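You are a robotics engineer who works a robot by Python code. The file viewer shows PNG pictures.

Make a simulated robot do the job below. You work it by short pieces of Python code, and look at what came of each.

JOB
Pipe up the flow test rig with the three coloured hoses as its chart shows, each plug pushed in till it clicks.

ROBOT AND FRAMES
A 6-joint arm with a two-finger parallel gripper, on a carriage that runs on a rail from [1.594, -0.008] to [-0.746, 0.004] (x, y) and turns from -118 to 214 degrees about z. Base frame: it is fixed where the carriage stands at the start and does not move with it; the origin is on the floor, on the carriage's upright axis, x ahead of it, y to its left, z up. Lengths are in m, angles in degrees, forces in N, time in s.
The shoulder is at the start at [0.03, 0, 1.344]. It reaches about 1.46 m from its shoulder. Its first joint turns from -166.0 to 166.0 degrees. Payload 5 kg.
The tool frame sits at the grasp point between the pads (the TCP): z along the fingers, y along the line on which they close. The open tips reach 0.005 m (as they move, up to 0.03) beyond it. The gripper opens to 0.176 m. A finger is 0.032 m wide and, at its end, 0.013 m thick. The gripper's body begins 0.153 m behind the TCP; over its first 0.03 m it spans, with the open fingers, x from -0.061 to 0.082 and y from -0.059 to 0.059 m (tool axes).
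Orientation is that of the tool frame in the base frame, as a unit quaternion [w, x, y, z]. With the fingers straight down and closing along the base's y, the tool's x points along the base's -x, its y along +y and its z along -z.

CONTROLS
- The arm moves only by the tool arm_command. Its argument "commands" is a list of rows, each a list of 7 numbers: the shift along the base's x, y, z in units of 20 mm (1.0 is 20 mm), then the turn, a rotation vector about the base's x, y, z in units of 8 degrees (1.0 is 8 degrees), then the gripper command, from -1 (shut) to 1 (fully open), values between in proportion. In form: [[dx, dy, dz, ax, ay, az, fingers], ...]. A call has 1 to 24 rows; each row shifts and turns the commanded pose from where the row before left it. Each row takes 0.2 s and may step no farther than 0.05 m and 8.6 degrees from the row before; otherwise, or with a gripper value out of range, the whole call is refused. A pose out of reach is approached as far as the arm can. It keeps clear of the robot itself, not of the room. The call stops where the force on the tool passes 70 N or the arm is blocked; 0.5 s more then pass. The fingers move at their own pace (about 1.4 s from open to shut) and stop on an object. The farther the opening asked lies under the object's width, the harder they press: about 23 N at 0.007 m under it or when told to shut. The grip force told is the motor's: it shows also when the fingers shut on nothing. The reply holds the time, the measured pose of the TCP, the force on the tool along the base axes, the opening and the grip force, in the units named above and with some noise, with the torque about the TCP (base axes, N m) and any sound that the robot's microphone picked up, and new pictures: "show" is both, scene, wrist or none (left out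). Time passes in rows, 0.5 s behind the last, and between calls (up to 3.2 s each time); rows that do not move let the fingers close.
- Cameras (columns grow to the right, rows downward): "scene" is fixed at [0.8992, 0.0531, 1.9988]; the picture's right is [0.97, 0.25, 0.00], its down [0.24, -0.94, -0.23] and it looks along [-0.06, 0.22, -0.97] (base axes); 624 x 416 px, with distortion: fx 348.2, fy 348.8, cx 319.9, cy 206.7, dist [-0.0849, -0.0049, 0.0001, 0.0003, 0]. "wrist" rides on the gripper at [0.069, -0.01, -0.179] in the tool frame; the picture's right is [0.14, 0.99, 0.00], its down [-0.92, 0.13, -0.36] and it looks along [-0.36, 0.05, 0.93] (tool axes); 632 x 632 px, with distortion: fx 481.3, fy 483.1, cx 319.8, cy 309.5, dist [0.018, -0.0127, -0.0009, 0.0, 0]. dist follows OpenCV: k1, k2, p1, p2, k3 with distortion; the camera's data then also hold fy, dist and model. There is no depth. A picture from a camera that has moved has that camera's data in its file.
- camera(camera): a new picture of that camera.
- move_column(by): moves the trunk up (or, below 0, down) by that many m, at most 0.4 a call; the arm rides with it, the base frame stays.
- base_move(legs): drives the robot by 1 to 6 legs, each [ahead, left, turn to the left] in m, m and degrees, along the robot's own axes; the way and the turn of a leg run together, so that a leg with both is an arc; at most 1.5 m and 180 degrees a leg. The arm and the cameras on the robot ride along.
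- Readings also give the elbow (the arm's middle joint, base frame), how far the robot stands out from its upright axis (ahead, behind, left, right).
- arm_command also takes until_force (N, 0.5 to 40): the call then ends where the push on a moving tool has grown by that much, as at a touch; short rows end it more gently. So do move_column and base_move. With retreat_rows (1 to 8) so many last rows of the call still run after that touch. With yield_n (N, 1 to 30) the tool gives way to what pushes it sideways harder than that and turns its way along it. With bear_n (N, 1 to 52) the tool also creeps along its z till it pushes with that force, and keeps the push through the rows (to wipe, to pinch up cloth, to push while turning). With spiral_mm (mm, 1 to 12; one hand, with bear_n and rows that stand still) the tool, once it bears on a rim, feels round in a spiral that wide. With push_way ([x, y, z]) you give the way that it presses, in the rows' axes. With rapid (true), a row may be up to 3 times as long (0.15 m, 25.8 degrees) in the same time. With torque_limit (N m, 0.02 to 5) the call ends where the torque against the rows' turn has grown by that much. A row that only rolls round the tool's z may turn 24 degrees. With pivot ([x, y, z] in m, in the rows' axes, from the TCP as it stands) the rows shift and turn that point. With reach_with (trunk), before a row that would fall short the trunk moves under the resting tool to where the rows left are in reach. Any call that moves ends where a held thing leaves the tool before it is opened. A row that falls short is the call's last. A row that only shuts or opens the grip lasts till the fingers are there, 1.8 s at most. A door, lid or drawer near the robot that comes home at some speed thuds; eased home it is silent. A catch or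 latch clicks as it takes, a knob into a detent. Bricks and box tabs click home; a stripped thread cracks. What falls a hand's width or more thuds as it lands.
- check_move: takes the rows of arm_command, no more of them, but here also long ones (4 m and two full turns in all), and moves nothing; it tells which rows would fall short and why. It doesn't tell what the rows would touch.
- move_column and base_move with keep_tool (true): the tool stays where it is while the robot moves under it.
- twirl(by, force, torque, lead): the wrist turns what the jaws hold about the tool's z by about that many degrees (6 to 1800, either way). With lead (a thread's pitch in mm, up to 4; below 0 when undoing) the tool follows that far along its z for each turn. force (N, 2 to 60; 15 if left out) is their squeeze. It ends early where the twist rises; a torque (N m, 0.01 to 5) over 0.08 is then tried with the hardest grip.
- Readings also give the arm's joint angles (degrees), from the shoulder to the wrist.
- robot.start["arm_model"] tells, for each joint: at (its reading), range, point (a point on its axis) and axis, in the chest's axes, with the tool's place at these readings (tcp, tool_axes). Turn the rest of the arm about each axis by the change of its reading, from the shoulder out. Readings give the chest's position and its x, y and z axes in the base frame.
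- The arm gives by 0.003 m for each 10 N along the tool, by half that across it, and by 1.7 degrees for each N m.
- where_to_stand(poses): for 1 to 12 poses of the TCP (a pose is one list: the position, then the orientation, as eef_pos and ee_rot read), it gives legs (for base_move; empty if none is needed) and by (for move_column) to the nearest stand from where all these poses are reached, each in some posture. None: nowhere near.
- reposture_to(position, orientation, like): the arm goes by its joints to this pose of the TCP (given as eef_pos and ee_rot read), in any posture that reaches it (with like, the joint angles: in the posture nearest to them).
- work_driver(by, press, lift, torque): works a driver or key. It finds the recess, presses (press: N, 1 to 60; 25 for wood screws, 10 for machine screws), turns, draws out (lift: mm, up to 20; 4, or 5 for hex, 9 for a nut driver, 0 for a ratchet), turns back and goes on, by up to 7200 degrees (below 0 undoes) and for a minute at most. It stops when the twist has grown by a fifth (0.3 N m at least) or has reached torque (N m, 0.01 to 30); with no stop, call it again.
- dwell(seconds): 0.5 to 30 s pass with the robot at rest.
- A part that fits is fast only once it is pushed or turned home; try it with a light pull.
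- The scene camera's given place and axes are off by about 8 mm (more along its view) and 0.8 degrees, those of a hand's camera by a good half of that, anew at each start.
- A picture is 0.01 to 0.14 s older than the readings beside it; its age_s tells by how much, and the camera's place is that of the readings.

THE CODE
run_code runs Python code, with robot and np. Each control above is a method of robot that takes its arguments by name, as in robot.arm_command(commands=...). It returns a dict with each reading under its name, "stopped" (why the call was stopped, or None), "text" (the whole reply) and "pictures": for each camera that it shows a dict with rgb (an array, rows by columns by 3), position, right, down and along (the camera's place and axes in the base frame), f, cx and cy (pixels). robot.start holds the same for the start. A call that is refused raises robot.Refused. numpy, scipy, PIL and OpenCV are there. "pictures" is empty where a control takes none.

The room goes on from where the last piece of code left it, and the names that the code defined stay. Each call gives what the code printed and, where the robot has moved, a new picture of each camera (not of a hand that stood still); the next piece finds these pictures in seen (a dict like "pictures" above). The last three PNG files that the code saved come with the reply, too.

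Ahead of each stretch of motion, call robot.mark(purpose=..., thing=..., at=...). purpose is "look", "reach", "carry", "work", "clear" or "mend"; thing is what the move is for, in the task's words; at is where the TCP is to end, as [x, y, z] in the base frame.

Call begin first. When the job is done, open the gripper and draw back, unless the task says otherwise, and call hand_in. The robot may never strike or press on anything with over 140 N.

Request:
begin()

```text
The code runs in /workdir/runs/start0.
time: 0.0
eef_pos: [0.651, -0.2078, 1.1659]
ee_rot: [0.001, 0.0, 1.0, 0.0]
force: [-0.8, 0.3, -1.0]
ft_torque: [0.0, -0.04, 0.04]
width: 0.1759
grasp_force: 0.0
joint angles: [18.5, 30.9, 0.0, 117.9, 0.0, 31.1, -18.5]
elbow: [0.3821, -0.1163, 1.881]
trunk travel left (down, up): [-0.311, 0.039]
robot x, y, heading: [-0.0002, -0.002, 0.3]
stands out: [1.824, 0.977, 0.353, 0.327]
chest position: [-0.0007, -0.0006, 1.3438]
chest axes: [[1.0, 0.0, 0.0], [0.0, 1.0, 0.0], [0.0, 0.0, 1.0]]
at 0 s; pictures: scene, wrist
```

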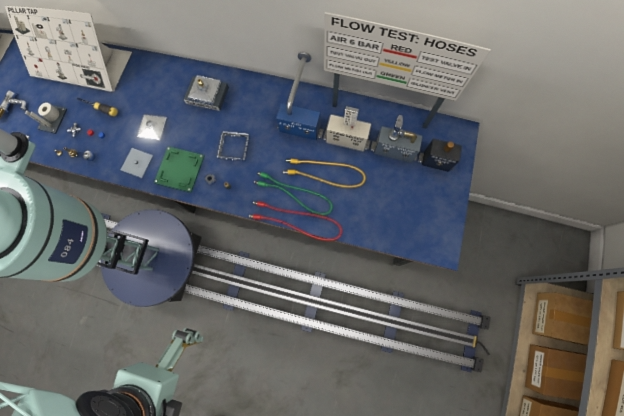

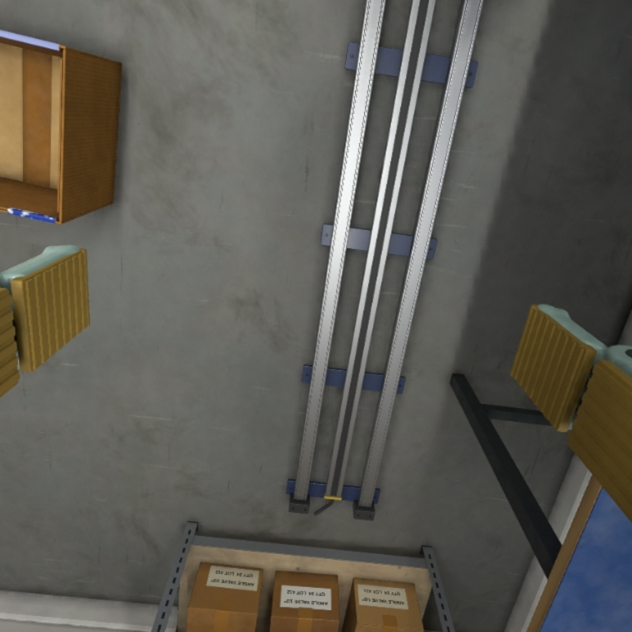

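```python
import json
from PIL import Image
s = robot.start
for k,v in s.items():
    if k not in ('pictures','text'): print(k, v)
for k,v in s['pictures'].items():
    print(k, {a:b for a,b in v.items() if a!='rgb'})
im = Image.fromarray(s['pictures']['scene']['rgb'])
im.save('scene0.png')
im.crop((310,0,500,110)).resize((1330,770),Image.LANCZOS).save('chart.png')
im.crop((230,80,480,260)).resize((1500,1080),Image.LANCZOS).save('rig.png')
```

```text
stopped None
time 0.0
eef_pos [0.651, -0.2078, 1.1659]
ee_rot [0.001, 0.0, 1.0, 0.0]
force [-0.8, 0.3, -1.0]
ft_torque [0.0, -0.04, 0.04]
width 0.1759
grasp_force 0.0
joint angles [18.5, 30.9, 0.0, 117.9, 0.0, 31.1, -18.5]
elbow [0.3821, -0.1163, 1.881]
trunk travel left (down, up) [-0.311, 0.039]
robot x, y, heading [-0.0002, -0.002, 0.3]
stands out [1.824, 0.977, 0.353, 0.327]
chest position [-0.0007, -0.0006, 1.3438]
chest axes [[1.0, 0.0, 0.0], [0.0, 1.0, 0.0], [0.0, 0.0, 1.0]]
arm_model {'at': [18.48, 30.89, 0.0, 117.93, -0.01, 31.08, -18.47], 'range': [[-164.0, 164.0], [-84.0, 118.0], [0.0, 0.0], [2.0, 147.0], [-164.0, 164.0], [-115.0, 115.0], [-172.0, 172.0]], 'point': [[0.03, 0.0, -0.178], [0.03, 0.0, 0.0], [0.1249, -0.0317, 0.1672], [0.3829, -0.118, 0.5344], [0.4934, -0.1549, 0.4289], [0.6505, -0.2074, 0.1552], [0.6506, -0.2074, 0.0852]], 'axis': [[0.0, 0.0, -1.0], [0.317, 0.9484, 0.0], [0.0, 0.0, 0.0], [0.317, 0.9484, 0.0], [0.4911, -0.1641, -0.8555], [0.3168, 0.9485, -0.0001], [0.0017, -0.0007, -1.0]], 'slides': [False, False, False, False, False, False, False], 'tcp': [0.651, -0.2076, -0.1778], 'tool_axes': [[-1.0, -0.0001, -0.0017], [-0.0001, 1.0, -0.0007], [0.0017, -0.0007, -1.0]]}
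scene {'position': array([0.8992, 0.0531, 1.9988]), 'right': array([0.9683, 0.2496, 0.    ]), 'down': array([ 0.2432, -0.9434, -0.2257]), 'along': array([-0.0563,  0.2186, -0.9742]), 'f': 348.2, 'cx': 319.9, 'cy': 206.7, 'fy': 348.8, 'dist': array([-0.0849, -0.0049,  0.0001,  0.0003,  0.    ]), 'model': 'radial', 'age_s': 0.105}
wrist {'position': array([ 0.5833, -0.2174,  1.3451]), 'right': array([-0.1373,  0.9905, -0.0013]), 'down': array([0.9222, 0.1282, 0.3649]), 'along': array([ 0.3616,  0.0489, -0.931 ]), 'f': 481.3, 'cx': 319.8, 'cy': 309.5, 'fy': 483.1, 'dist': array([ 0.018 , -0.0127, -0.0009,  0.    ,  0.    ]), 'model': 'radial', 'age_s': 0.045}
at 0 s; pictures: scene0.png, chart.png, rig.png
```

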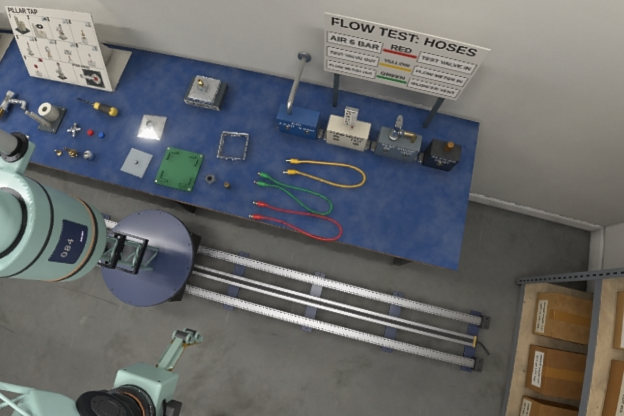

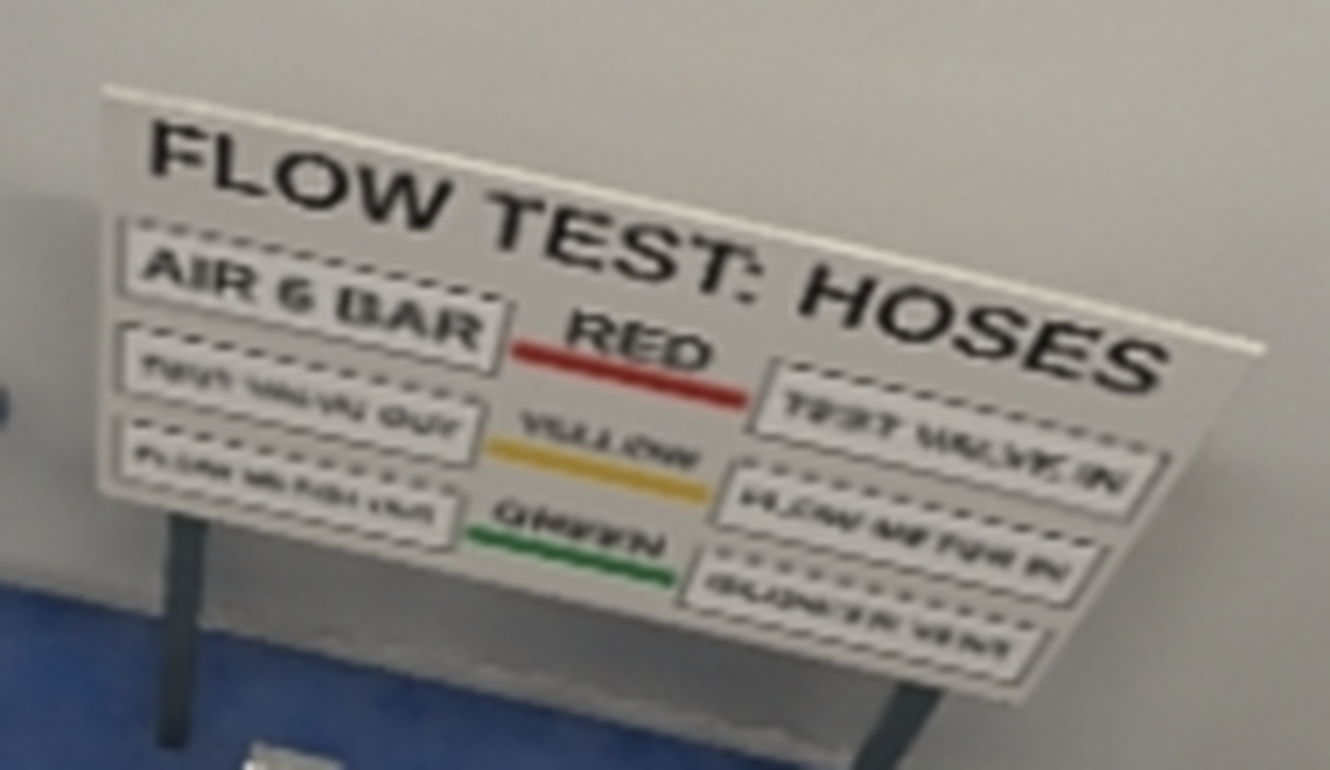

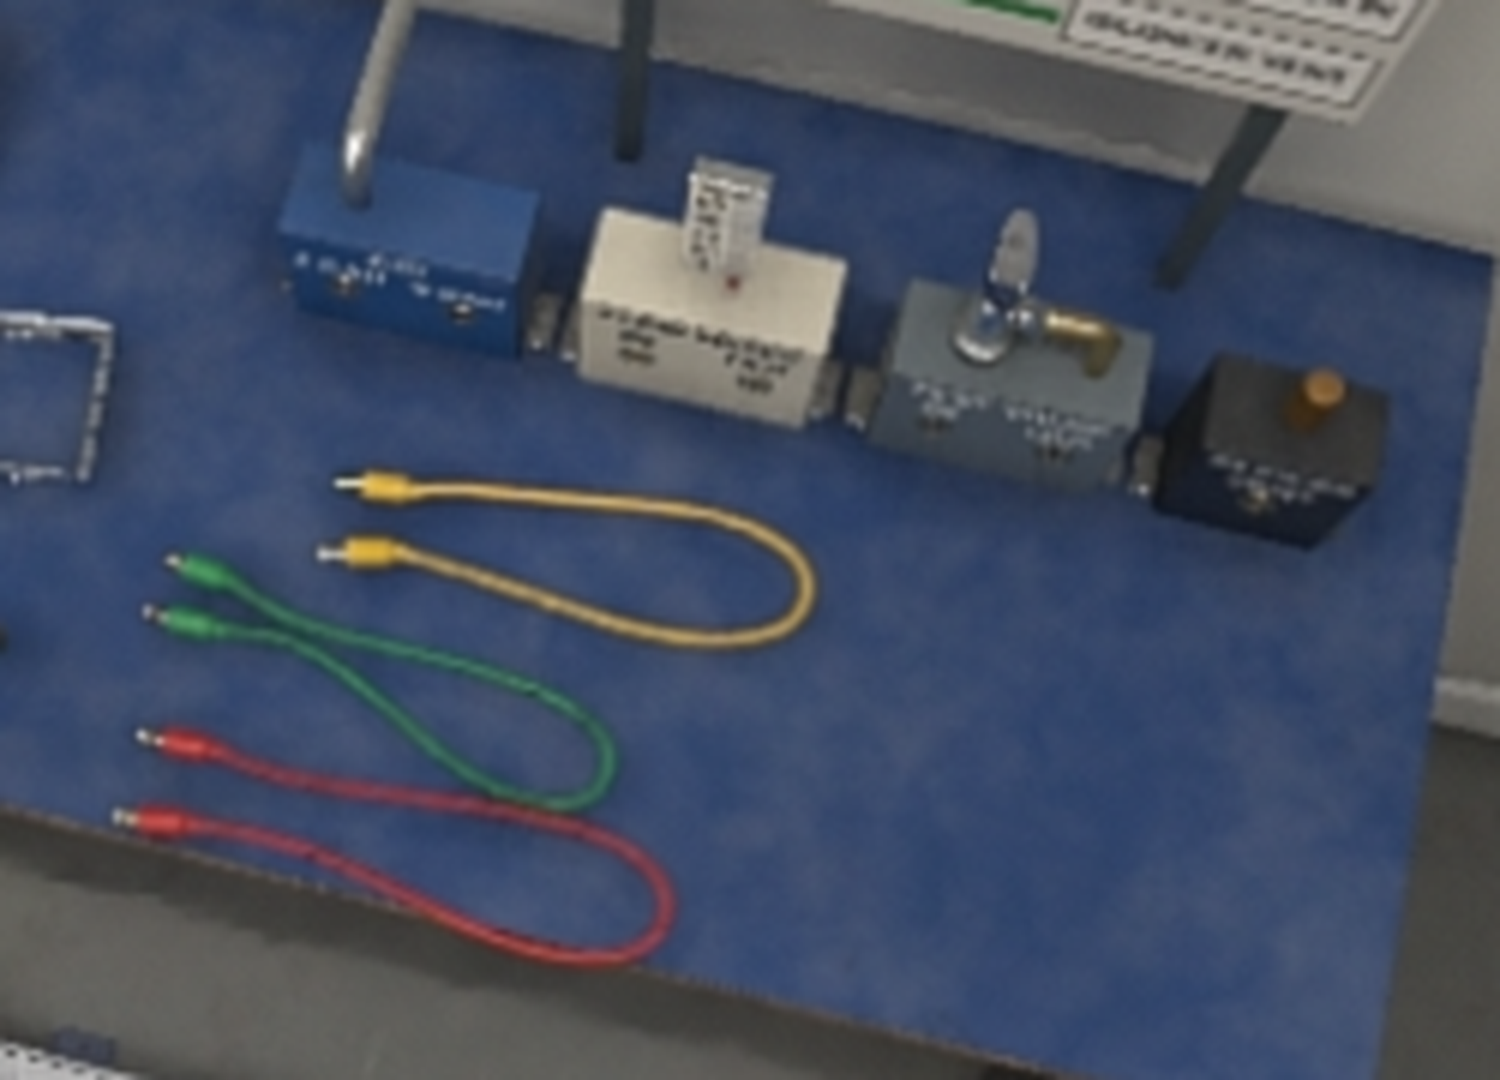

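```python
import cv2
from scipy.spatial.transform import Rotation as Rot
def K(c): return np.array([[c['f'],0,c['cx']],[0,c['fy'],c['cy']],[0,0,1.]])
def Rm(c): return np.array([c['right'],c['down'],c['along']]).T
def ray(c,u,v):
    p=cv2.undistortPoints(np.array([[[u,v]]],float),K(c),np.array(c['dist'],float))[0,0]
    d=Rm(c)@np.array([p[0],p[1],1.]); return d/np.linalg.norm(d)
def onplane(c,u,v,val,ax=2):
    d=ray(c,u,v); o=np.array(c['position']); return o+d*(val-o[ax])/d[ax]
def proj(c,P):
    P=np.atleast_2d(np.array(P,float)); q=(P-np.array(c['position']))@Rm(c)
    return cv2.projectPoints(q,np.zeros(3),np.zeros(3),K(c),np.array(c['dist'],float))[0][:,0]
def tri(obs):
    A=np.zeros((3,3));b=np.zeros(3)
    for c,u,v in obs:
        d=ray(c,u,v);M=np.eye(3)-np.outer(d,d);A+=M;b+=M@np.array(c['position'])
    P=np.linalg.solve(A,b)
    return P,[np.round(proj(c,P)[0]-[u,v],1) for c,u,v in obs]
def snap(name,n=6):
    cs=[robot.camera(camera=name)['pictures'][name] for i in range(n)]
    c=dict(cs[-1]); c['rgb']=np.mean([x['rgb'].astype(float) for x in cs],0).round().astype(np.uint8)
    for k in ('position','right','down','along'): c[k]=np.mean([x[k] for x in cs],0)
    return c
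from PIL import ImageDraw
def crop(c,box,sc,fn,step=10,marks=None,gamma=1.0):
    a=c['rgb'] if gamma==1 else (255*(c['rgb']/255.)**gamma).astype(np.uint8)
    im=Image.fromarray(a).crop(box); im=im.resize((im.width*sc,im.height*sc),Image.BICUBIC)
    d=ImageDraw.Draw(im)
    for x in range((box[0]//step+1)*step,box[2],step):
        X=(x-box[0]+.5)*sc; d.line([X,0,X,8],fill=(255,255,0)); d.text((X-8,10),str(x),fill=(255,255,0))
    for y in range((box[1]//step+1)*step,box[3],step):
        Y=(y-box[1]+.5)*sc; d.line([0,Y,8,Y],fill=(255,255,0)); d.text((10,Y-5),str(y),fill=(255,255,0))
    if marks is not None:
        for u,v in marks:
            X=(u-box[0]+.5)*sc;Y=(v-box[1]+.5)*sc
            d.line([X-5,Y,X+5,Y],fill=(255,0,255));d.line([X,Y-5,X,Y+5],fill=(255,0,255))
    if fn: im.save(fn)
    return im
r=robot.camera(camera='scene'); print(r.keys(), r['text'])
S0=snap('scene',12); W0=snap('wrist',4)
crop(S0,(265,90,475,180),7,'a.png',gamma=.8)
crop(S0,(310,0,500,110),7,'b.png')
# bench edge
for z in (0.7,0.75,0.8,0.85,0.9,0.95):
    print(z,[np.round(onplane(S0,u,v,z),3) for u,v in [(230,213),(340,241),(458,268),(479,122)]],[np.round(onplane(W0,u,v,z),3) for u,v in [(603,484),(541,630)]])
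```

```text
dict_keys(['stopped', 'text', 'taken', 'pictures']) taken
0.7 [array([0.496, 0.234, 0.7  ]), array([0.93 , 0.236, 0.7  ]), array([1.383, 0.246, 0.7  ]), array([1.375, 0.86 , 0.7  ])] [array([1.077, 0.327, 0.7  ]), array([1.432, 0.33 , 0.7  ])]
0.75 [array([0.512, 0.228, 0.75 ]), array([0.929, 0.229, 0.75 ]), array([1.364, 0.239, 0.75 ]), array([1.357, 0.829, 0.75 ])] [array([1.039, 0.284, 0.75 ]), array([1.366, 0.288, 0.75 ])]
0.8 [array([0.527, 0.221, 0.8  ]), array([0.928, 0.222, 0.8  ]), array([1.345, 0.231, 0.8  ]), array([1.339, 0.798, 0.8  ])] [array([1.001, 0.242, 0.8  ]), array([1.3  , 0.246, 0.8  ])]
0.85 [array([0.543, 0.214, 0.85 ]), array([0.926, 0.215, 0.85 ]), array([1.327, 0.224, 0.85 ]), array([1.32 , 0.767, 0.85 ])] [array([0.962, 0.2  , 0.85 ]), array([1.234, 0.203, 0.85 ])]
0.9 [array([0.558, 0.207, 0.9  ]), array([0.925, 0.208, 0.9  ]), array([1.308, 0.216, 0.9  ]), array([1.302, 0.736, 0.9  ])] [array([0.924, 0.158, 0.9  ]), array([1.169, 0.161, 0.9  ])]
0.95 [array([0.574, 0.2  , 0.95 ]), array([0.924, 0.201, 0.95 ]), array([1.289, 0.209, 0.95 ]), array([1.284, 0.704, 0.95 ])] [array([0.886, 0.116, 0.95 ]), array([1.103, 0.118, 0.95 ])]
at 0 s; pictures: a.png, b.png
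```

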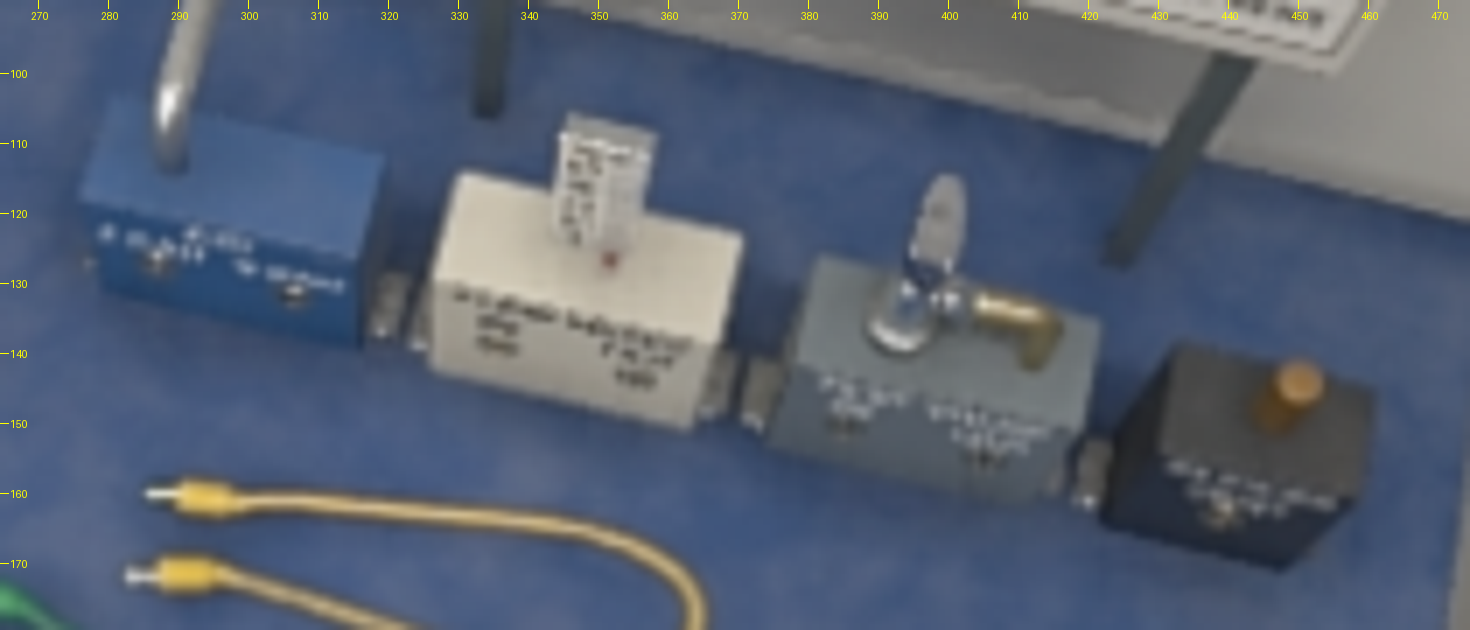

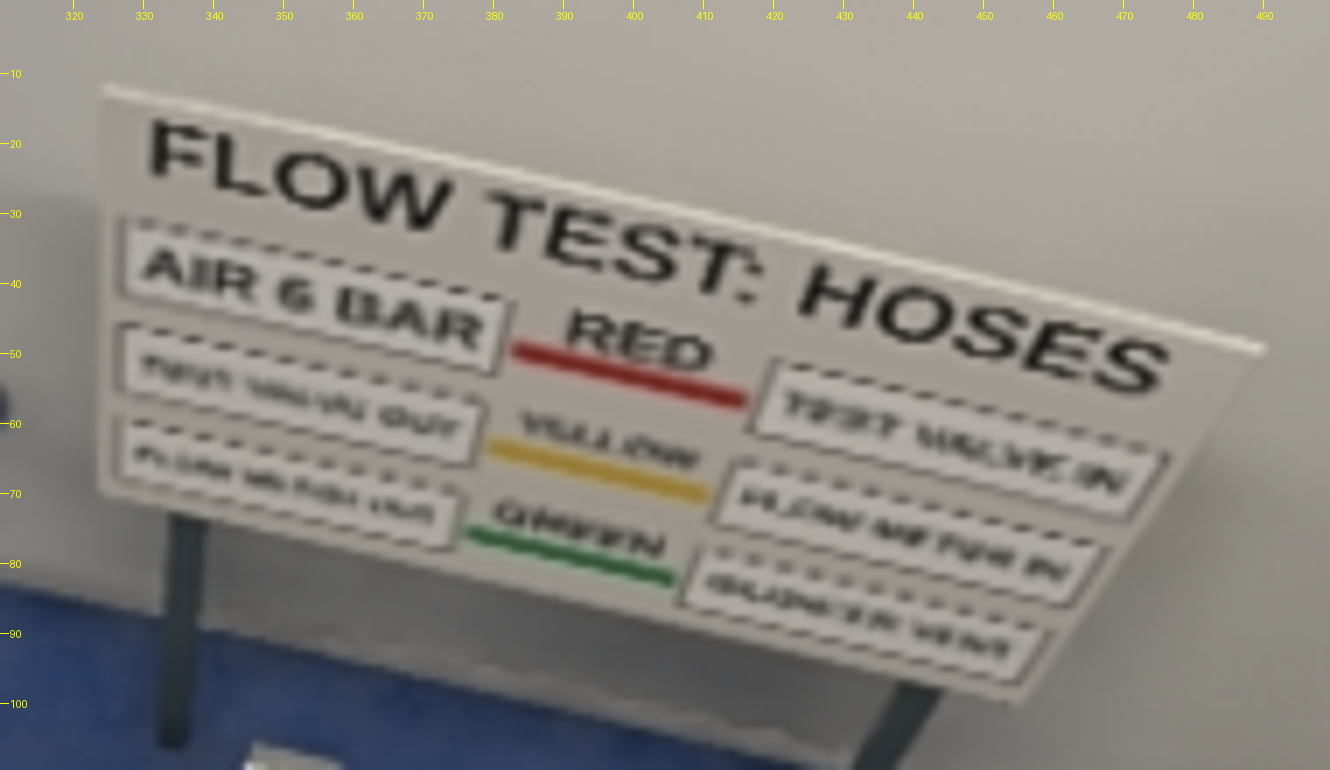

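```python
zt=0.82
for n,(u,v) in dict(y1=(293.5,160.5),y1t=(286,160),y2=(291,171.5),y2t=(283,171.8),g1=(263,175),g1t=(258,173),g2=(261,183.3),g2t=(254,181.5),r1=(260.5,203.6),r1t=(253,202.5),r2=(257,216.7),r2t=(249,216)).items():
    print(n,np.round(onplane(S0,u,v,zt+.008),3))
for n,(u,v) in dict(bl=(279,131),br=(316,139.5),wl=(326,142.5),wr=(363,151),gl=(374,153.5),gr=(412,162),kl=(421.5,164),kr=(447.5,171),post1=(334,106),post2=(424,127)).items():
    print(n,np.round(onplane(S0,u,v,zt),3))
yf=0.575
for n,(u,v) in dict(a=(287,127),b=(306.5,131.7),c=(335.5,139),d=(355,143.7),e=(385,150),f=(405,154.7),g=(439,163),top=(326,129.5)).items():
    print(n,np.round(onplane(S0,u,v,yf,1),3))
for u,v in [(324,12),(490,49),(323.5,70),(455,100)]:
    print(np.round(onplane(S0,u,v,0.75,1),3))
crop(S0,(235,145,380,250),9,'a.png',gamma=.8)
```

```text
y1 [0.698 0.456 0.828]
y1t [0.672 0.451 0.828]
y2 [0.701 0.414 0.828]
y2t [0.673 0.406 0.828]
g1 [0.608 0.377 0.828]
g1t [0.589 0.38  0.828]
g2 [0.61  0.346 0.828]
g2t [0.584 0.346 0.828]
r1 [0.629 0.275 0.828]
r1t [0.603 0.272 0.828]
r2 [0.631 0.228 0.828]
r2t [0.603 0.223 0.828]
bl [0.614 0.556 0.82 ]
br [0.755 0.557 0.82 ]
wl [0.793 0.555 0.82 ]
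wr [0.931 0.557 0.82 ]
gl [0.971 0.557 0.82 ]
gr [1.112 0.561 0.82 ]
kl [1.147 0.562 0.82 ]
kr [1.244 0.56  0.82 ]
post1 [0.786 0.706 0.82 ]
post2 [1.13  0.708 0.82 ]
a [0.64  0.575 0.829]
b [0.714 0.575 0.828]
c [0.823 0.575 0.825]
d [0.896 0.575 0.825]
e [1.006 0.575 0.833]
f [1.079 0.575 0.835]
g [1.204 0.575 0.836]
top [0.787 0.575 0.884]
[0.731 0.75  1.228]
[1.183 0.75  1.234]
[0.732 0.75  0.965]
[1.185 0.75  0.971]
at 0 s; pictures: a.png
```

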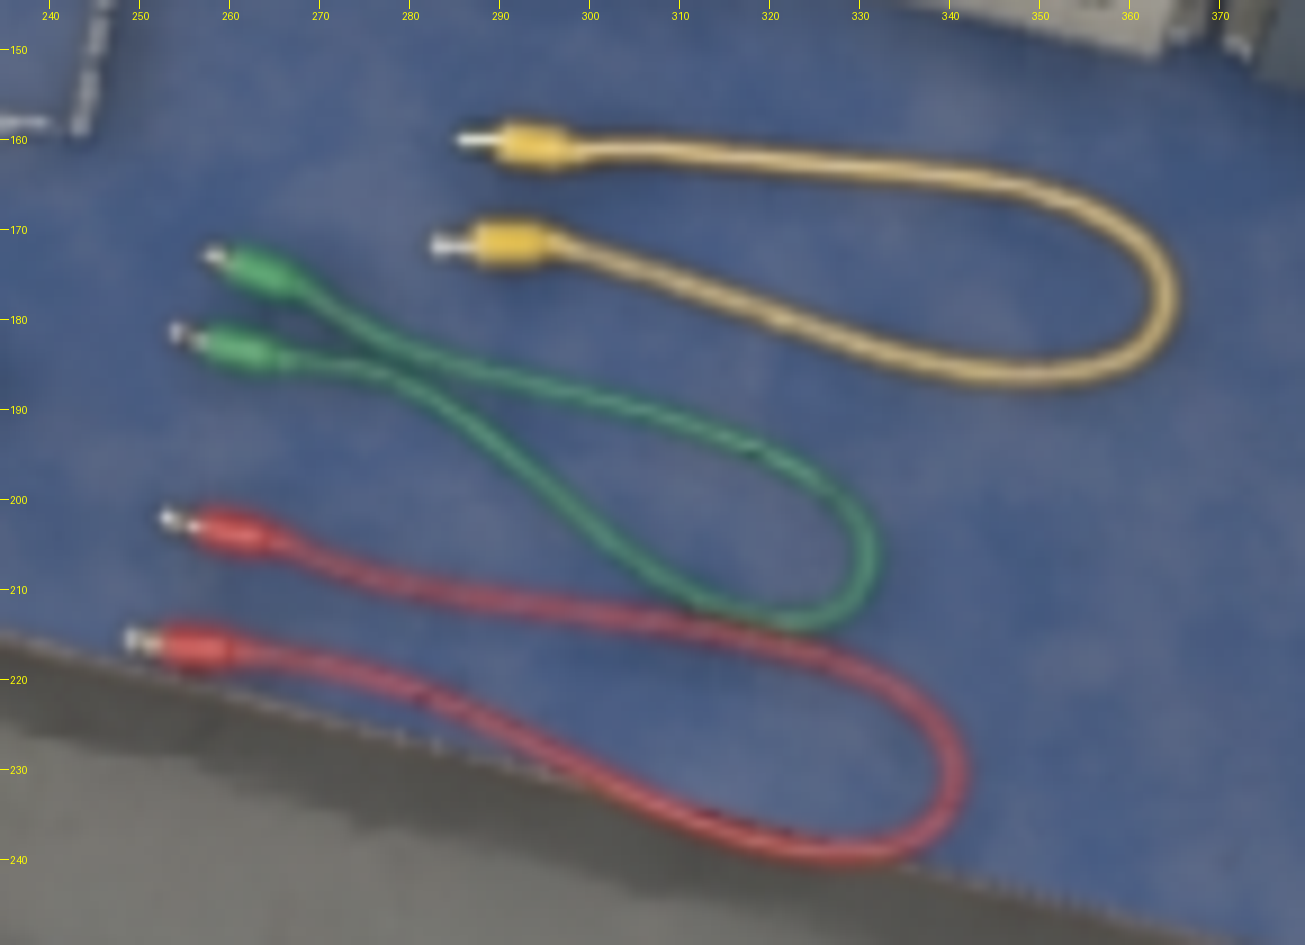

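```python
from scipy.optimize import least_squares
from scipy.spatial.transform import Slerp
from scipy.interpolate import CubicSpline, PchipInterpolator
def RT(psi,th,roll=0):
    p,t_=np.radians(psi),np.radians(th); t=np.array([np.cos(p),np.sin(p),0]);Z=np.array([0,0,1.])
    z=np.sin(t_)*t-np.cos(t_)*Z; x=-np.cos(t_)*t-np.sin(t_)*Z
    return Rot.from_rotvec(t*np.radians(roll))*Rot.from_matrix(np.array([x,np.cross(z,x),z]).T)
def q2R(q): return Rot.from_quat([q[1],q[2],q[3],q[0]])
def R2q(R): q=R.as_quat(); return [q[3],q[0],q[1],q[2]]
AM=robot.start['arm_model']
def fk(j,chest):
    R=Rot.identity();t=np.zeros(3);el=None
    for i in range(7):
        a=np.array(AM['axis'][i]);p=np.array(AM['point'][i])
        if i==3: el=R.apply(p)+t+chest
        if np.linalg.norm(a)<.5: continue
        Ri=Rot.from_rotvec(a/np.linalg.norm(a)*np.radians(j[i]-AM['at'][i]))
        t=t+R.apply(p-Ri.apply(p));R=R*Ri
    return R.apply(AM['tcp'])+t+chest, R*Rot.from_matrix(np.array(AM['tool_axes']).T), el
def ik(P,R,chest,j0):
    def f(x):
        p,r,_=fk(np.insert(x,2,0),chest); return np.r_[p-P,(r*R.inv()).as_rotvec()*.3]
    s=least_squares(f,np.delete(j0,2)); j=np.insert(s.x,2,0)
    return np.round(j,0),round(float(np.linalg.norm(s.fun)),4),np.round(fk(j,chest)[2],2)
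for cx in (0.3,0.38,0.45):
    ch=np.array([cx,0,1.344]);print(cx)
    for P,psi,th in [((.70,.456,.83),191,12),((.70,.414,.83),196,12),((.61,.377,.83),175,12),((.631,.228,.83),190,12),((.631,.228,.93),190,12),((.72,.26,.83),205,12),((.64,.53,.87),90,12),((1.204,.53,.87),90,12),((.82,.32,1.05),90,18)]:
        print('  ',P,psi,*ik(np.array(P),RT(psi,th),ch,np.array([-40,30,0,118,0,31,40-psi])))
print(robot.where_to_stand(poses=[list(P)+R2q(RT(psi,12)) for P,psi in [((.70,.456,.83),191),((.631,.228,.83),190),((.64,.53,.87),90),((1.204,.53,.87),90)]])['text'])
```

```text
0.3
   (0.7, 0.456, 0.83) 191 [ -47.   60.    0.  118.   33.   13. -177.] 0.0 [0.73 0.43 1.63]
   (0.7, 0.414, 0.83) 196 [ -45.   60.    0.  122.   34.   10. -185.] 0.0 [0.75 0.41 1.63]
   (0.61, 0.377, 0.83) 175 [-47.  61.   0. 134. -51. -12. -78.] 0.0 [0.73 0.43 1.62]
   (0.631, 0.228, 0.83) 190 [ -33.   63.    0.  142.  -19.  -15. -139.] 0.0 [0.83 0.33 1.6 ]
   (0.631, 0.228, 0.93) 190 [ -33.   51.    0.  146.  140.    7. -298.] 0.0 [0.78 0.29 1.72]
   (0.72, 0.26, 0.83) 205 [ -33.   60.    0.  131. -104.   -2.  -69.] 0.0 [0.82 0.32 1.63]
   (0.64, 0.53, 0.87) 90 [-56.  56.   0. 130. -22. -18. -12.] 0.0 [0.65 0.47 1.67]
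   (1.204, 0.53, 0.87) 90 [-28.  72.   0.  65.  17.  39. -75.] 0.0 [0.89 0.29 1.51]
   (0.82, 0.32, 1.05) 90 [ -24.   38.    0.  135.   92.   16. -157.] 0.0 [0.73 0.18 1.83]
0.38
   (0.7, 0.456, 0.83) 191 [ -53.   60.    0.  125.   63.    9. -202.] 0.0 [0.77 0.47 1.63]
   (0.7, 0.414, 0.83) 196 [ -51.   60.    0.  128. -102.   -7.  -44.] 0.0 [0.78 0.45 1.63]
   (0.61, 0.377, 0.83) 175 [-54.  62.   0. 140. -33. -19. -90.] 0.0 [0.76 0.48 1.61]
   (0.631, 0.228, 0.83) 190 [ -40.   66.    0.  149.  -14.  -26. -138.] 0.0 [0.88 0.39 1.56]
   (0.631, 0.228, 0.93) 190 [ -40.   53.    0.  153.  -20.  -17. -132.] 0.0 [0.83 0.35 1.7 ]
   (0.72, 0.26, 0.83) 205 [ -38.   62.    0.  139.  -17.   -9. -151.] 0.0 [0.88 0.36 1.61]
   (0.64, 0.53, 0.87) 90 [-63.  56.   0. 135. -14. -23. -13.] 0.0 [0.66 0.51 1.67]
   (1.204, 0.53, 0.87) 90 [-30.  67.   0.  79.  21.  30. -78.] 0.0 [0.94 0.31 1.56]
   (0.82, 0.32, 1.05) 90 [-28.  37.   0. 144. -60. -18.  -2.] 0.0 [0.79 0.2  1.84]
0.45
   (0.7, 0.456, 0.83) 191 [-58.  60.   0. 130. -79.  -9. -54.] 0.0 [0.79 0.5  1.63]
   (0.7, 0.414, 0.83) 196 [-57.  61.   0. 133. -59.  -9. -81.] 0.0 [0.8  0.49 1.62]
   (0.61, 0.377, 0.83) 175 [-62.  64.   0. 144. -26. -26. -90.] 0.0 [0.76 0.53 1.59]
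   (0.631, 0.228, 0.83) 190 [ -48.   70.    0.  155.  -12.  -36. -133.] 0.0 [0.9  0.46 1.52]
   (0.631, 0.228, 0.93) 190 [ -48.   57.    0.  160.  -16.  -28. -129.] 0.0 [0.86 0.42 1.66]
   (0.72, 0.26, 0.83) 205 [ -44.   64.    0.  145.  -13.  -17. -149.] 0.0 [0.92 0.42 1.59]
   (0.64, 0.53, 0.87) 90 [-71.  57.   0. 138.  -9. -27. -11.] 0.0 [0.67 0.54 1.66]
   (1.204, 0.53, 0.87) 90 [-32.  64.   0.  89.  27.  23. -82.] 0.0 [0.99 0.32 1.59]
   (0.82, 0.32, 1.05) 90 [-33.  37.   0. 151. -41. -23. -17.] 0.0 [0.84 0.23 1.84]
legs: [[0.305, -0.0016, 0.0]]
by: 0.0
at 0 s; pictures: scene, wrist
```

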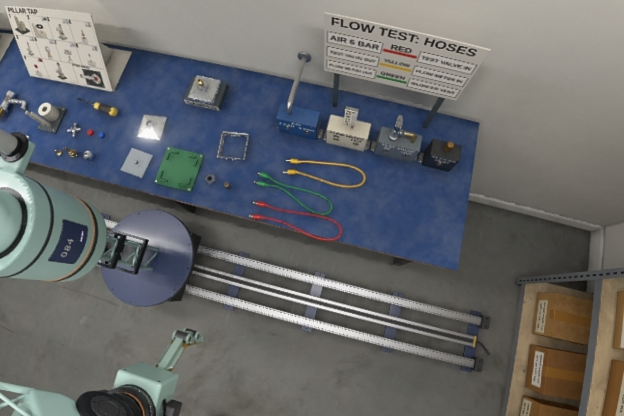

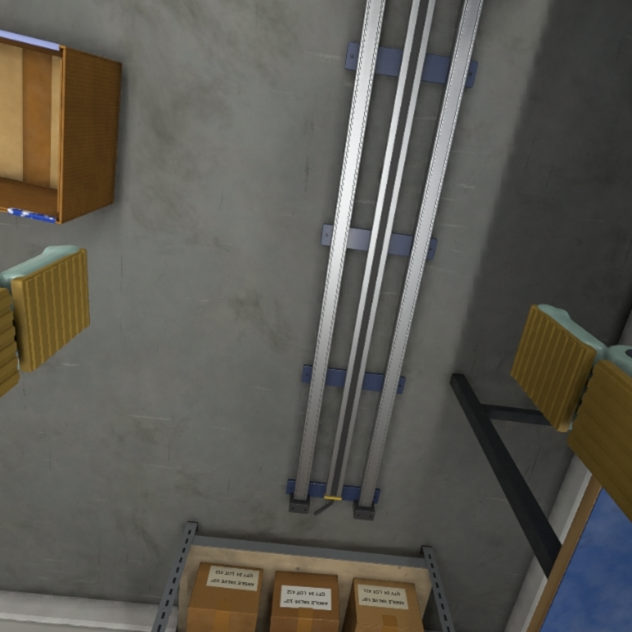

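```python
for cz in (1.344,1.2,1.05):
  for cx in (0.2,0.3):
    ch=np.array([cx,0,cz]);print(cx,cz)
    for P,psi,th in [((.70,.456,.83),191,12),((.70,.414,.83),196,12),((.61,.377,.83),175,12),((.631,.228,.83),190,12),((.72,.26,.83),205,12),((.64,.53,.87),90,12),((1.204,.53,.87),90,12),((.82,.32,1.05),90,18)]:
        print('  ',P,psi,*ik(np.array(P),RT(psi,th),ch,np.array([-40,30,0,118,0,31,40-psi])))
```

```text
0.2 1.344
   (0.7, 0.456, 0.83) 191 [ -41.   62.    0.  109.   17.   21. -167.] 0.0 [0.68 0.39 1.61]
   (0.7, 0.414, 0.83) 196 [ -39.   61.    0.  112.   15.   18. -172.] 0.0 [0.69 0.37 1.62]
   (0.61, 0.377, 0.83) 175 [ -40.   60.    0.  126. -108.   -9.  -28.] 0.0 [0.68 0.37 1.63]
   (0.631, 0.228, 0.83) 190 [-27.  61.   0. 132. -69.  -4. -94.] 0.0 [0.75 0.27 1.62]
   (0.72, 0.26, 0.83) 205 [ -28.   60.    0.  121.    3.   11. -180.] 0.0 [0.75 0.27 1.63]
   (0.64, 0.53, 0.87) 90 [-48.  56.   0. 123. -44. -11.   2.] 0.0 [0.61 0.42 1.67]
   (1.204, 0.53, 0.87) 90 [-25.  82.   0.  39.  13.  55. -72.] 0.0 [0.82 0.28 1.4 ]
   (0.82, 0.32, 1.05) 90 [ -20.   41.    0.  124.   62.   19. -129.] 0.0 [0.66 0.16 1.81]
0.3 1.344
   (0.7, 0.456, 0.83) 191 [ -47.   60.    0.  118.   33.   13. -177.] 0.0 [0.73 0.43 1.63]
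   (0.7, 0.414, 0.83) 196 [ -45.   60.    0.  122.   34.   10. -185.] 0.0 [0.75 0.41 1.63]
   (0.61, 0.377, 0.83) 175 [-47.  61.   0. 134. -51. -12. -78.] 0.0 [0.73 0.43 1.62]
   (0.631, 0.228, 0.83) 190 [ -33.   63.    0.  142.  -19.  -15. -139.] 0.0 [0.83 0.33 1.6 ]
   (0.72, 0.26, 0.83) 205 [ -33.   60.    0.  131. -104.   -2.  -69.] 0.0 [0.82 0.32 1.63]
   (0.64, 0.53, 0.87) 90 [-56.  56.   0. 130. -22. -18. -12.] 0.0 [0.65 0.47 1.67]
   (1.204, 0.53, 0.87) 90 [-28.  72.   0.  65.  17.  39. -75.] 0.0 [0.89 0.29 1.51]
   (0.82, 0.32, 1.05) 90 [ -24.   38.    0.  135.   92.   16. -157.] 0.0 [0.73 0.18 1.83]
0.2 1.2
   (0.7, 0.456, 0.83) 191 [ -41.   49.    0.  112.   12.   29. -161.] 0.0 [0.62 0.34 1.59]
   (0.7, 0.414, 0.83) 196 [ -39.   49.    0.  115.   10.   27. -167.] 0.0 [0.63 0.32 1.6 ]
   (0.61, 0.377, 0.83) 175 [ -40.   46.    0.  129.   32.   16. -167.] 0.0 [0.61 0.32 1.62]
   (0.631, 0.228, 0.83) 190 [ -27.   45.    0.  136.   19.   11. -182.] 0.0 [0.67 0.22 1.63]
   (0.72, 0.26, 0.83) 205 [ -28.   47.    0.  124.    2.   21. -179.] 0.0 [0.68 0.23 1.61]
   (0.64, 0.53, 0.87) 90 [ -48.   43.    0.  125.   69.    9. -110.] 0.0 [0.55 0.35 1.65]
   (1.204, 0.53, 0.87) 90 [-25.  72.   0.  43.  13.  60. -70.] 0.0 [0.8  0.27 1.35]
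   (0.82, 0.32, 1.05) 90 [ -20.   29.    0.  121.   36.   29. -102.] 0.0 [0.56 0.12 1.75]
0.3 1.2
   (0.7, 0.456, 0.83) 191 [ -47.   47.    0.  122.   19.   22. -162.] 0.0 [0.68 0.37 1.61]
   (0.7, 0.414, 0.83) 196 [ -45.   46.    0.  125.   17.   20. -168.] 0.0 [0.69 0.35 1.61]
   (0.61, 0.377, 0.83) 175 [ -47.   45.    0.  138.   66.   10. -194.] 0.0 [0.67 0.36 1.63]
   (0.631, 0.228, 0.83) 190 [ -33.   45.    0.  147.  100.    5. -257.] 0.0 [0.74 0.27 1.63]
   (0.72, 0.26, 0.83) 205 [ -33.   45.    0.  135.    8.   12. -180.] 0.0 [0.74 0.26 1.63]
   (0.64, 0.53, 0.87) 90 [-56.  41.   0. 133. -59.  -8.  25.] 0.0 [0.59 0.38 1.66]
   (1.204, 0.53, 0.87) 90 [-28.  62.   0.  67.  15.  46. -72.] 0.0 [0.86 0.28 1.46]
   (0.82, 0.32, 1.05) 90 [ -24.   24.    0.  132.   46.   23. -108.] 0.0 [0.61 0.12 1.78]
0.2 1.05
   (0.7, 0.456, 0.83) 191 [ -41.   38.    0.  111.    9.   42. -157.] 0.0 [0.56 0.28 1.54]
   (0.7, 0.414, 0.83) 196 [ -39.   36.    0.  115.    7.   40. -163.] 0.0 [0.56 0.27 1.55]
   (0.61, 0.377, 0.83) 175 [ -40.   31.    0.  128.   17.   30. -151.] 0.0 [0.52 0.24 1.58]
   (0.631, 0.228, 0.83) 190 [ -27.   29.    0.  135.    8.   28. -170.] 0.0 [0.55 0.16 1.6 ]
   (0.72, 0.26, 0.83) 205 [ -28.   33.    0.  123.    1.   36. -178.] 0.0 [0.58 0.18 1.57]
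   (0.64, 0.53, 0.87) 90 [-48.  30.   0. 123.  24.  20. -64.] 0.0 [0.47 0.27 1.59]
   (1.204, 0.53, 0.87) 90 [-25.  66.   0.  39.  12.  70. -68.] 0.0 [0.78 0.26 1.27]
   (0.82, 0.32, 1.05) 90 [-20.  19.   0. 114.  25.  44. -87.] 0.0 [0.47 0.09 1.65]
0.3 1.05
   (0.7, 0.456, 0.83) 191 [ -47.   34.    0.  121.   12.   35. -155.] 0.0 [0.6  0.29 1.56]
   (0.7, 0.414, 0.83) 196 [ -45.   33.    0.  124.   10.   34. -160.] 0.0 [0.61 0.27 1.57]
   (0.61, 0.377, 0.83) 175 [ -47.   28.    0.  137.   24.   24. -151.] 0.0 [0.57 0.25 1.6 ]
   (0.631, 0.228, 0.83) 190 [ -33.   26.    0.  145.   14.   20. -170.] 0.0 [0.6  0.18 1.61]
   (0.72, 0.26, 0.83) 205 [ -33.   29.    0.  134.    3.   29. -175.] 0.0 [0.63 0.19 1.59]
   (0.64, 0.53, 0.87) 90 [-56.  27.   0. 131.  27.  15. -60.] 0.0 [0.51 0.27 1.61]
   (1.204, 0.53, 0.87) 90 [-28.  55.   0.  65.  13.  56. -69.] 0.0 [0.82 0.26 1.39]
   (0.82, 0.32, 1.05) 90 [-24.  12.   0. 124.  27.  39. -86.] 0.0 [0.49 0.07 1.68]
at 0 s; pictures: none, as the robot has not moved
```

```python
ST={}
def upd(r,pr=True):
    ST['r']=r; ST['P']=np.array(r['eef_pos']); ST['R']=q2R(r['ee_rot'])
    if pr:
        print({k:r[k] for k in ('stopped','time','eef_pos','ee_rot','force','ft_torque','width','grasp_force','joint angles')})
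        ex=[l for l in r['text'].split('\n') if not l.startswith(('time','eef_pos','ee_rot','force:','ft_torque','width','grasp_force','joint angles','elbow','trunk travel','robot x','stands out','chest'))]
        if ex: print(ex)
    return r
robot.mark(purpose='reach',thing='yellow hose, first plug',at=[0.70,0.456,0.83])
r=upd(robot.move_column(by=-0.28,keep_tool=True))
r=upd(robot.base_move(legs=[[0.27,0,0]]))
print(r['text'])
```

```text
{'stopped': None, 'time': 4.6, 'eef_pos': [0.6515, -0.2072, 1.1688], 'ee_rot': [0.002, 0.0, 1.0, -0.001], 'force': [0.8, -1.0, 0.5], 'ft_torque': [-0.02, -0.05, 0.01], 'width': 0.1759, 'grasp_force': 0.0, 'joint angles': [18.5, 15.5, 0.0, 102.3, 0.0, 62.1, -18.5]}
{'stopped': None, 'time': 6.8, 'eef_pos': [0.9291, -0.2122, 1.1667], 'ee_rot': [-0.001, 0.004, 1.0, 0.0], 'force': [0.4, -0.7, -0.2], 'ft_torque': [-0.01, -0.03, 0.0], 'width': 0.1759, 'grasp_force': 0.0, 'joint angles': [18.5, 15.6, 0.0, 102.3, 0.0, 62.0, -18.5]}
time: 6.8
eef_pos: [0.9291, -0.2122, 1.1667]
ee_rot: [-0.001, 0.004, 1.0, 0.0]
force: [0.4, -0.7, -0.2]
ft_torque: [-0.01, -0.03, 0.0]
width: 0.1759
grasp_force: 0.0
joint angles: [18.5, 15.6, 0.0, 102.3, 0.0, 62.0, -18.5]
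elbow: [0.5158, -0.0685, 1.6799]
trunk travel left (down, up): [-0.033, 0.317]
robot x, y, heading: [0.2804, -0.0029, -0.4]
stands out: [1.544, 1.256, 0.353, 0.328]
chest position: [0.2803, -0.0026, 1.0656]
chest axes: [[1.0, -0.0064, 0.0], [0.0064, 1.0, 0.0], [0.0, 0.0, 1.0]]
at 7 s; pictures: scene, wrist
```

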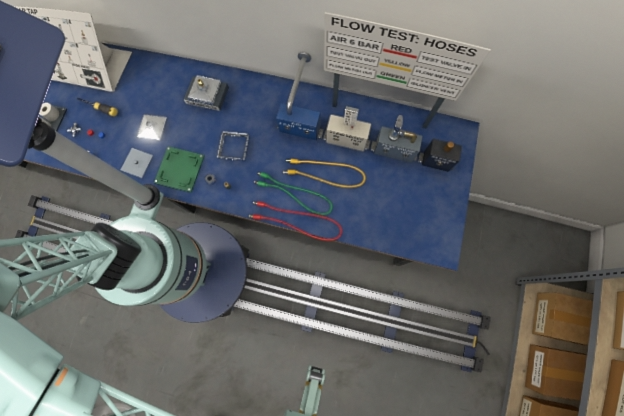

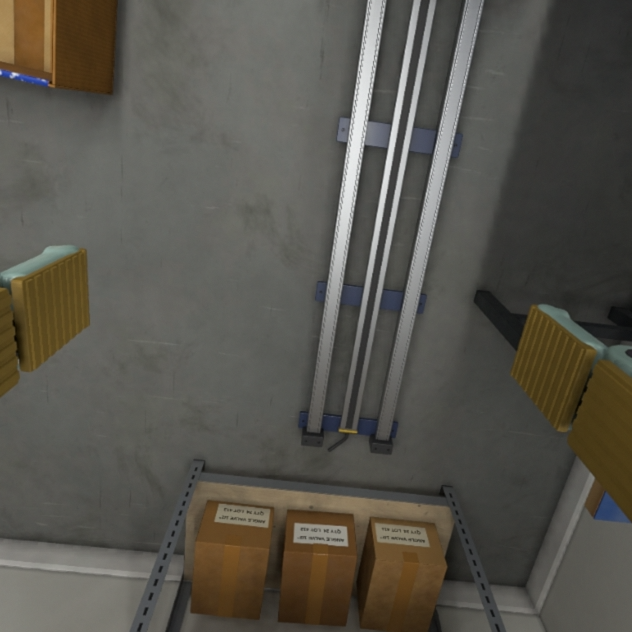

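```python
def gcmd(w): return float(np.clip(w/0.088-1,-1,1))
ST['w']=0.176
def plan(wps,w=None,vmax=0.045,wmax=8.0,ramp=2.5,wspan=(0,1),P0=None,R0=None,nmin=1):
    """wps: list of (P,R) after the present pose; one smooth path through them -> rows"""
    P0=ST['P'] if P0 is None else P0; R0=ST['R'] if R0 is None else R0
    Ps=np.array([P0]+[np.array(p,float) for p,_ in wps]); Rs=[R0]+[r for _,r in wps]
    rv=[np.zeros(3)]
    d=[max(np.linalg.norm(Ps[i+1]-Ps[i])/vmax,np.degrees((Rs[i+1]*Rs[i].inv()).magnitude())/wmax,1e-3) for i in range(len(wps))]
    s=np.r_[0,np.cumsum(d)]
    fp=PchipInterpolator(s,Ps) if len(wps)>1 else (lambda x:Ps[0]+np.outer(np.atleast_1d(x)/s[-1],Ps[1]-Ps[0]))
    fr=Slerp(s,Rot.concatenate(Rs))
    ss=np.linspace(0,s[-1],600); pp=fp(ss); rr=fr(ss)
    dd=np.maximum(np.linalg.norm(np.diff(pp,axis=0),axis=1)/vmax,np.degrees((rr[1:]*rr[:-1].inv()).magnitude())/wmax)+1e-9
    L=np.r_[0,np.cumsum(dd)]
    n=nmin
    while True:
        k=np.arange(n)+.5; v=np.minimum(1,np.minimum(k,n-k)/ramp)
        if v.sum()>=L[-1]: break
        n+=1
    u=np.clip(np.interp(np.r_[0,np.cumsum(v)]/v.sum()*L[-1],L,ss),0,s[-1])
    pp=fp(u); rr=fr(u); w0=ST['w']; w=w0 if w is None else w
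    rows=[]
    for i in range(n):
        a=np.clip(((i+1)/n-wspan[0])/max(wspan[1]-wspan[0],1e-6),0,1)
        rows.append([*((pp[i+1]-pp[i])/.02),*(np.degrees((rr[i+1]*rr[i].inv()).as_rotvec())/8),gcmd(w0+(w-w0)*a)])
    return [[float(x) for x in r] for r in rows],pp,rr
def joints_along(pp,rr):
    j=np.array(ST['r']['joint angles']);ch=np.array(ST['r']['chest position']);out=[]
    for i in range(len(pp)):
        j,e,el=ik(pp[i],rr[i],ch,j);out.append(j)
    return np.array(out)
def go(wps,w=None,dry=False,extra={},**kw):
    rows,pp,rr=plan(wps,w,**kw)
    if dry:
        J=joints_along(pp,rr);print(len(rows),'rows; jmin',J.min(0),'jmax',J.max(0),'step',np.abs(np.diff(J,axis=0)).max(0))
        print(robot.check_move(commands=rows[:24])['text']);return
    for i in range(0,len(rows),24):
        r=robot.arm_command(commands=rows[i:i+24],**extra)
        if r['stopped']: break
    if w is not None: ST['w']=w
    upd(r); print('err mm',np.round((ST['P']-np.array(wps[-1][0]))*1000,1),'deg',np.round(np.degrees((ST['R']*wps[-1][1].inv()).as_rotvec()),2))
    return r
L1=[((0.84,0.30,1.05),RT(90,22))]
go(L1,dry=True)
```

```text
15 rows; jmin [-19.  10.   0. 102.   0.  39. -98.] jmax [ 19.  16.   0. 124.  34.  62. -18.] step [4. 1. 0. 4. 3. 3. 7.]
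every row is in reach
at 7 s; pictures: scene, wrist
```

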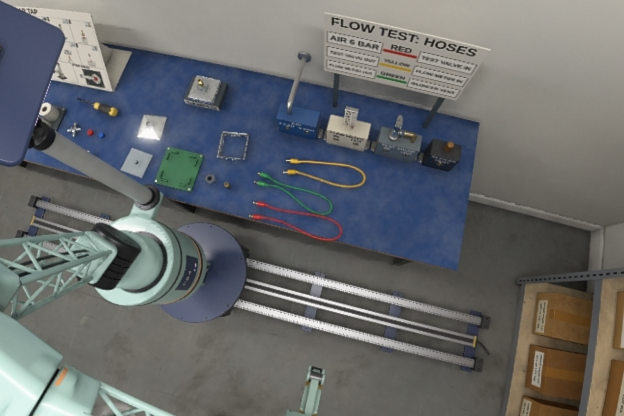

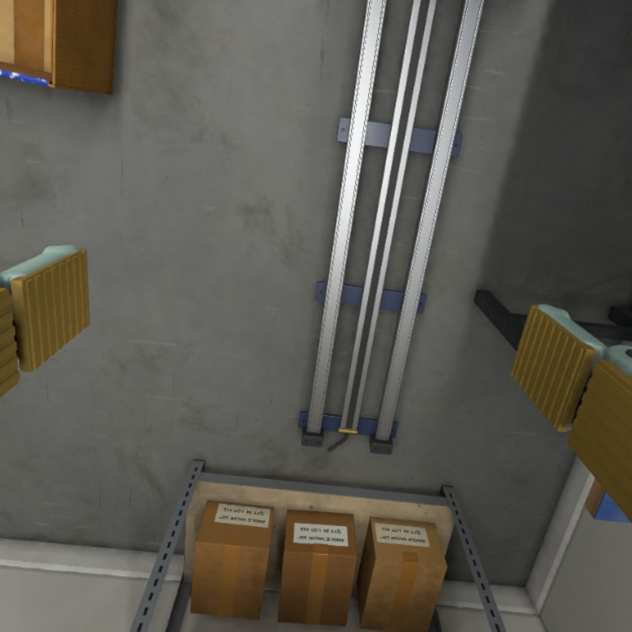

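```python
robot.mark(purpose='reach',thing='yellow hose, first plug',at=[0.70,0.456,0.83])
go(L1)
V={}
def view(name,n=6):
    c=snap('wrist',n); c['P']=ST['P'].copy(); c['R']=ST['R']; V[name]=c; return c
def wcrop(c,box,sc,fn,step=20,marks=None,gamma=1.0):
    # turned by 180 degrees so that it reads upright; ticks keep the true pixel numbers
    a=c['rgb'] if gamma==1 else (255*(c['rgb']/255.)**gamma).astype(np.uint8)
    im=Image.fromarray(a).crop(box); im=im.resize((im.width*sc,im.height*sc),Image.BICUBIC).rotate(180)
    d=ImageDraw.Draw(im);W,H=im.size
    for x in range((box[0]//step+1)*step,box[2],step):
        X=W-(x-box[0]+.5)*sc; d.line([X,0,X,8],fill=(255,255,0)); d.text((X-8,10),str(x),fill=(255,255,0))
    for y in range((box[1]//step+1)*step,box[3],step):
        Y=H-(y-box[1]+.5)*sc; d.line([0,Y,8,Y],fill=(255,255,0)); d.text((10,Y-5),str(y),fill=(255,255,0))
    if marks is not None:
        for u,v in marks:
            X=W-(u-box[0]+.5)*sc;Y=H-(v-box[1]+.5)*sc
            d.line([X-5,Y,X+5,Y],fill=(255,0,255));d.line([X,Y-5,X,Y+5],fill=(255,0,255))
    if fn: im.save(fn)
    return im
c=view('L1'); wcrop(c,(0,0,632,632),2,'a.png')
```

```text
{'stopped': None, 'time': 10.2, 'eef_pos': [0.8421, 0.2998, 1.0501], 'ee_rot': [-0.132, 0.695, -0.695, -0.133], 'force': [-0.1, -0.5, 0.4], 'ft_torque': [0.01, -0.06, 0.0], 'width': 0.1759, 'grasp_force': 0.1, 'joint angles': [-18.9, 15.3, 0.0, 123.1, 33.5, 39.6, -97.3]}
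["joints allow a turn about the tool's z of: [270.0, -70.0]"]
err mm [ 2.1 -0.2  0.1] deg [-0.41  0.08  0.02]
at 10 s; pictures: scene, wrist, a.png
```

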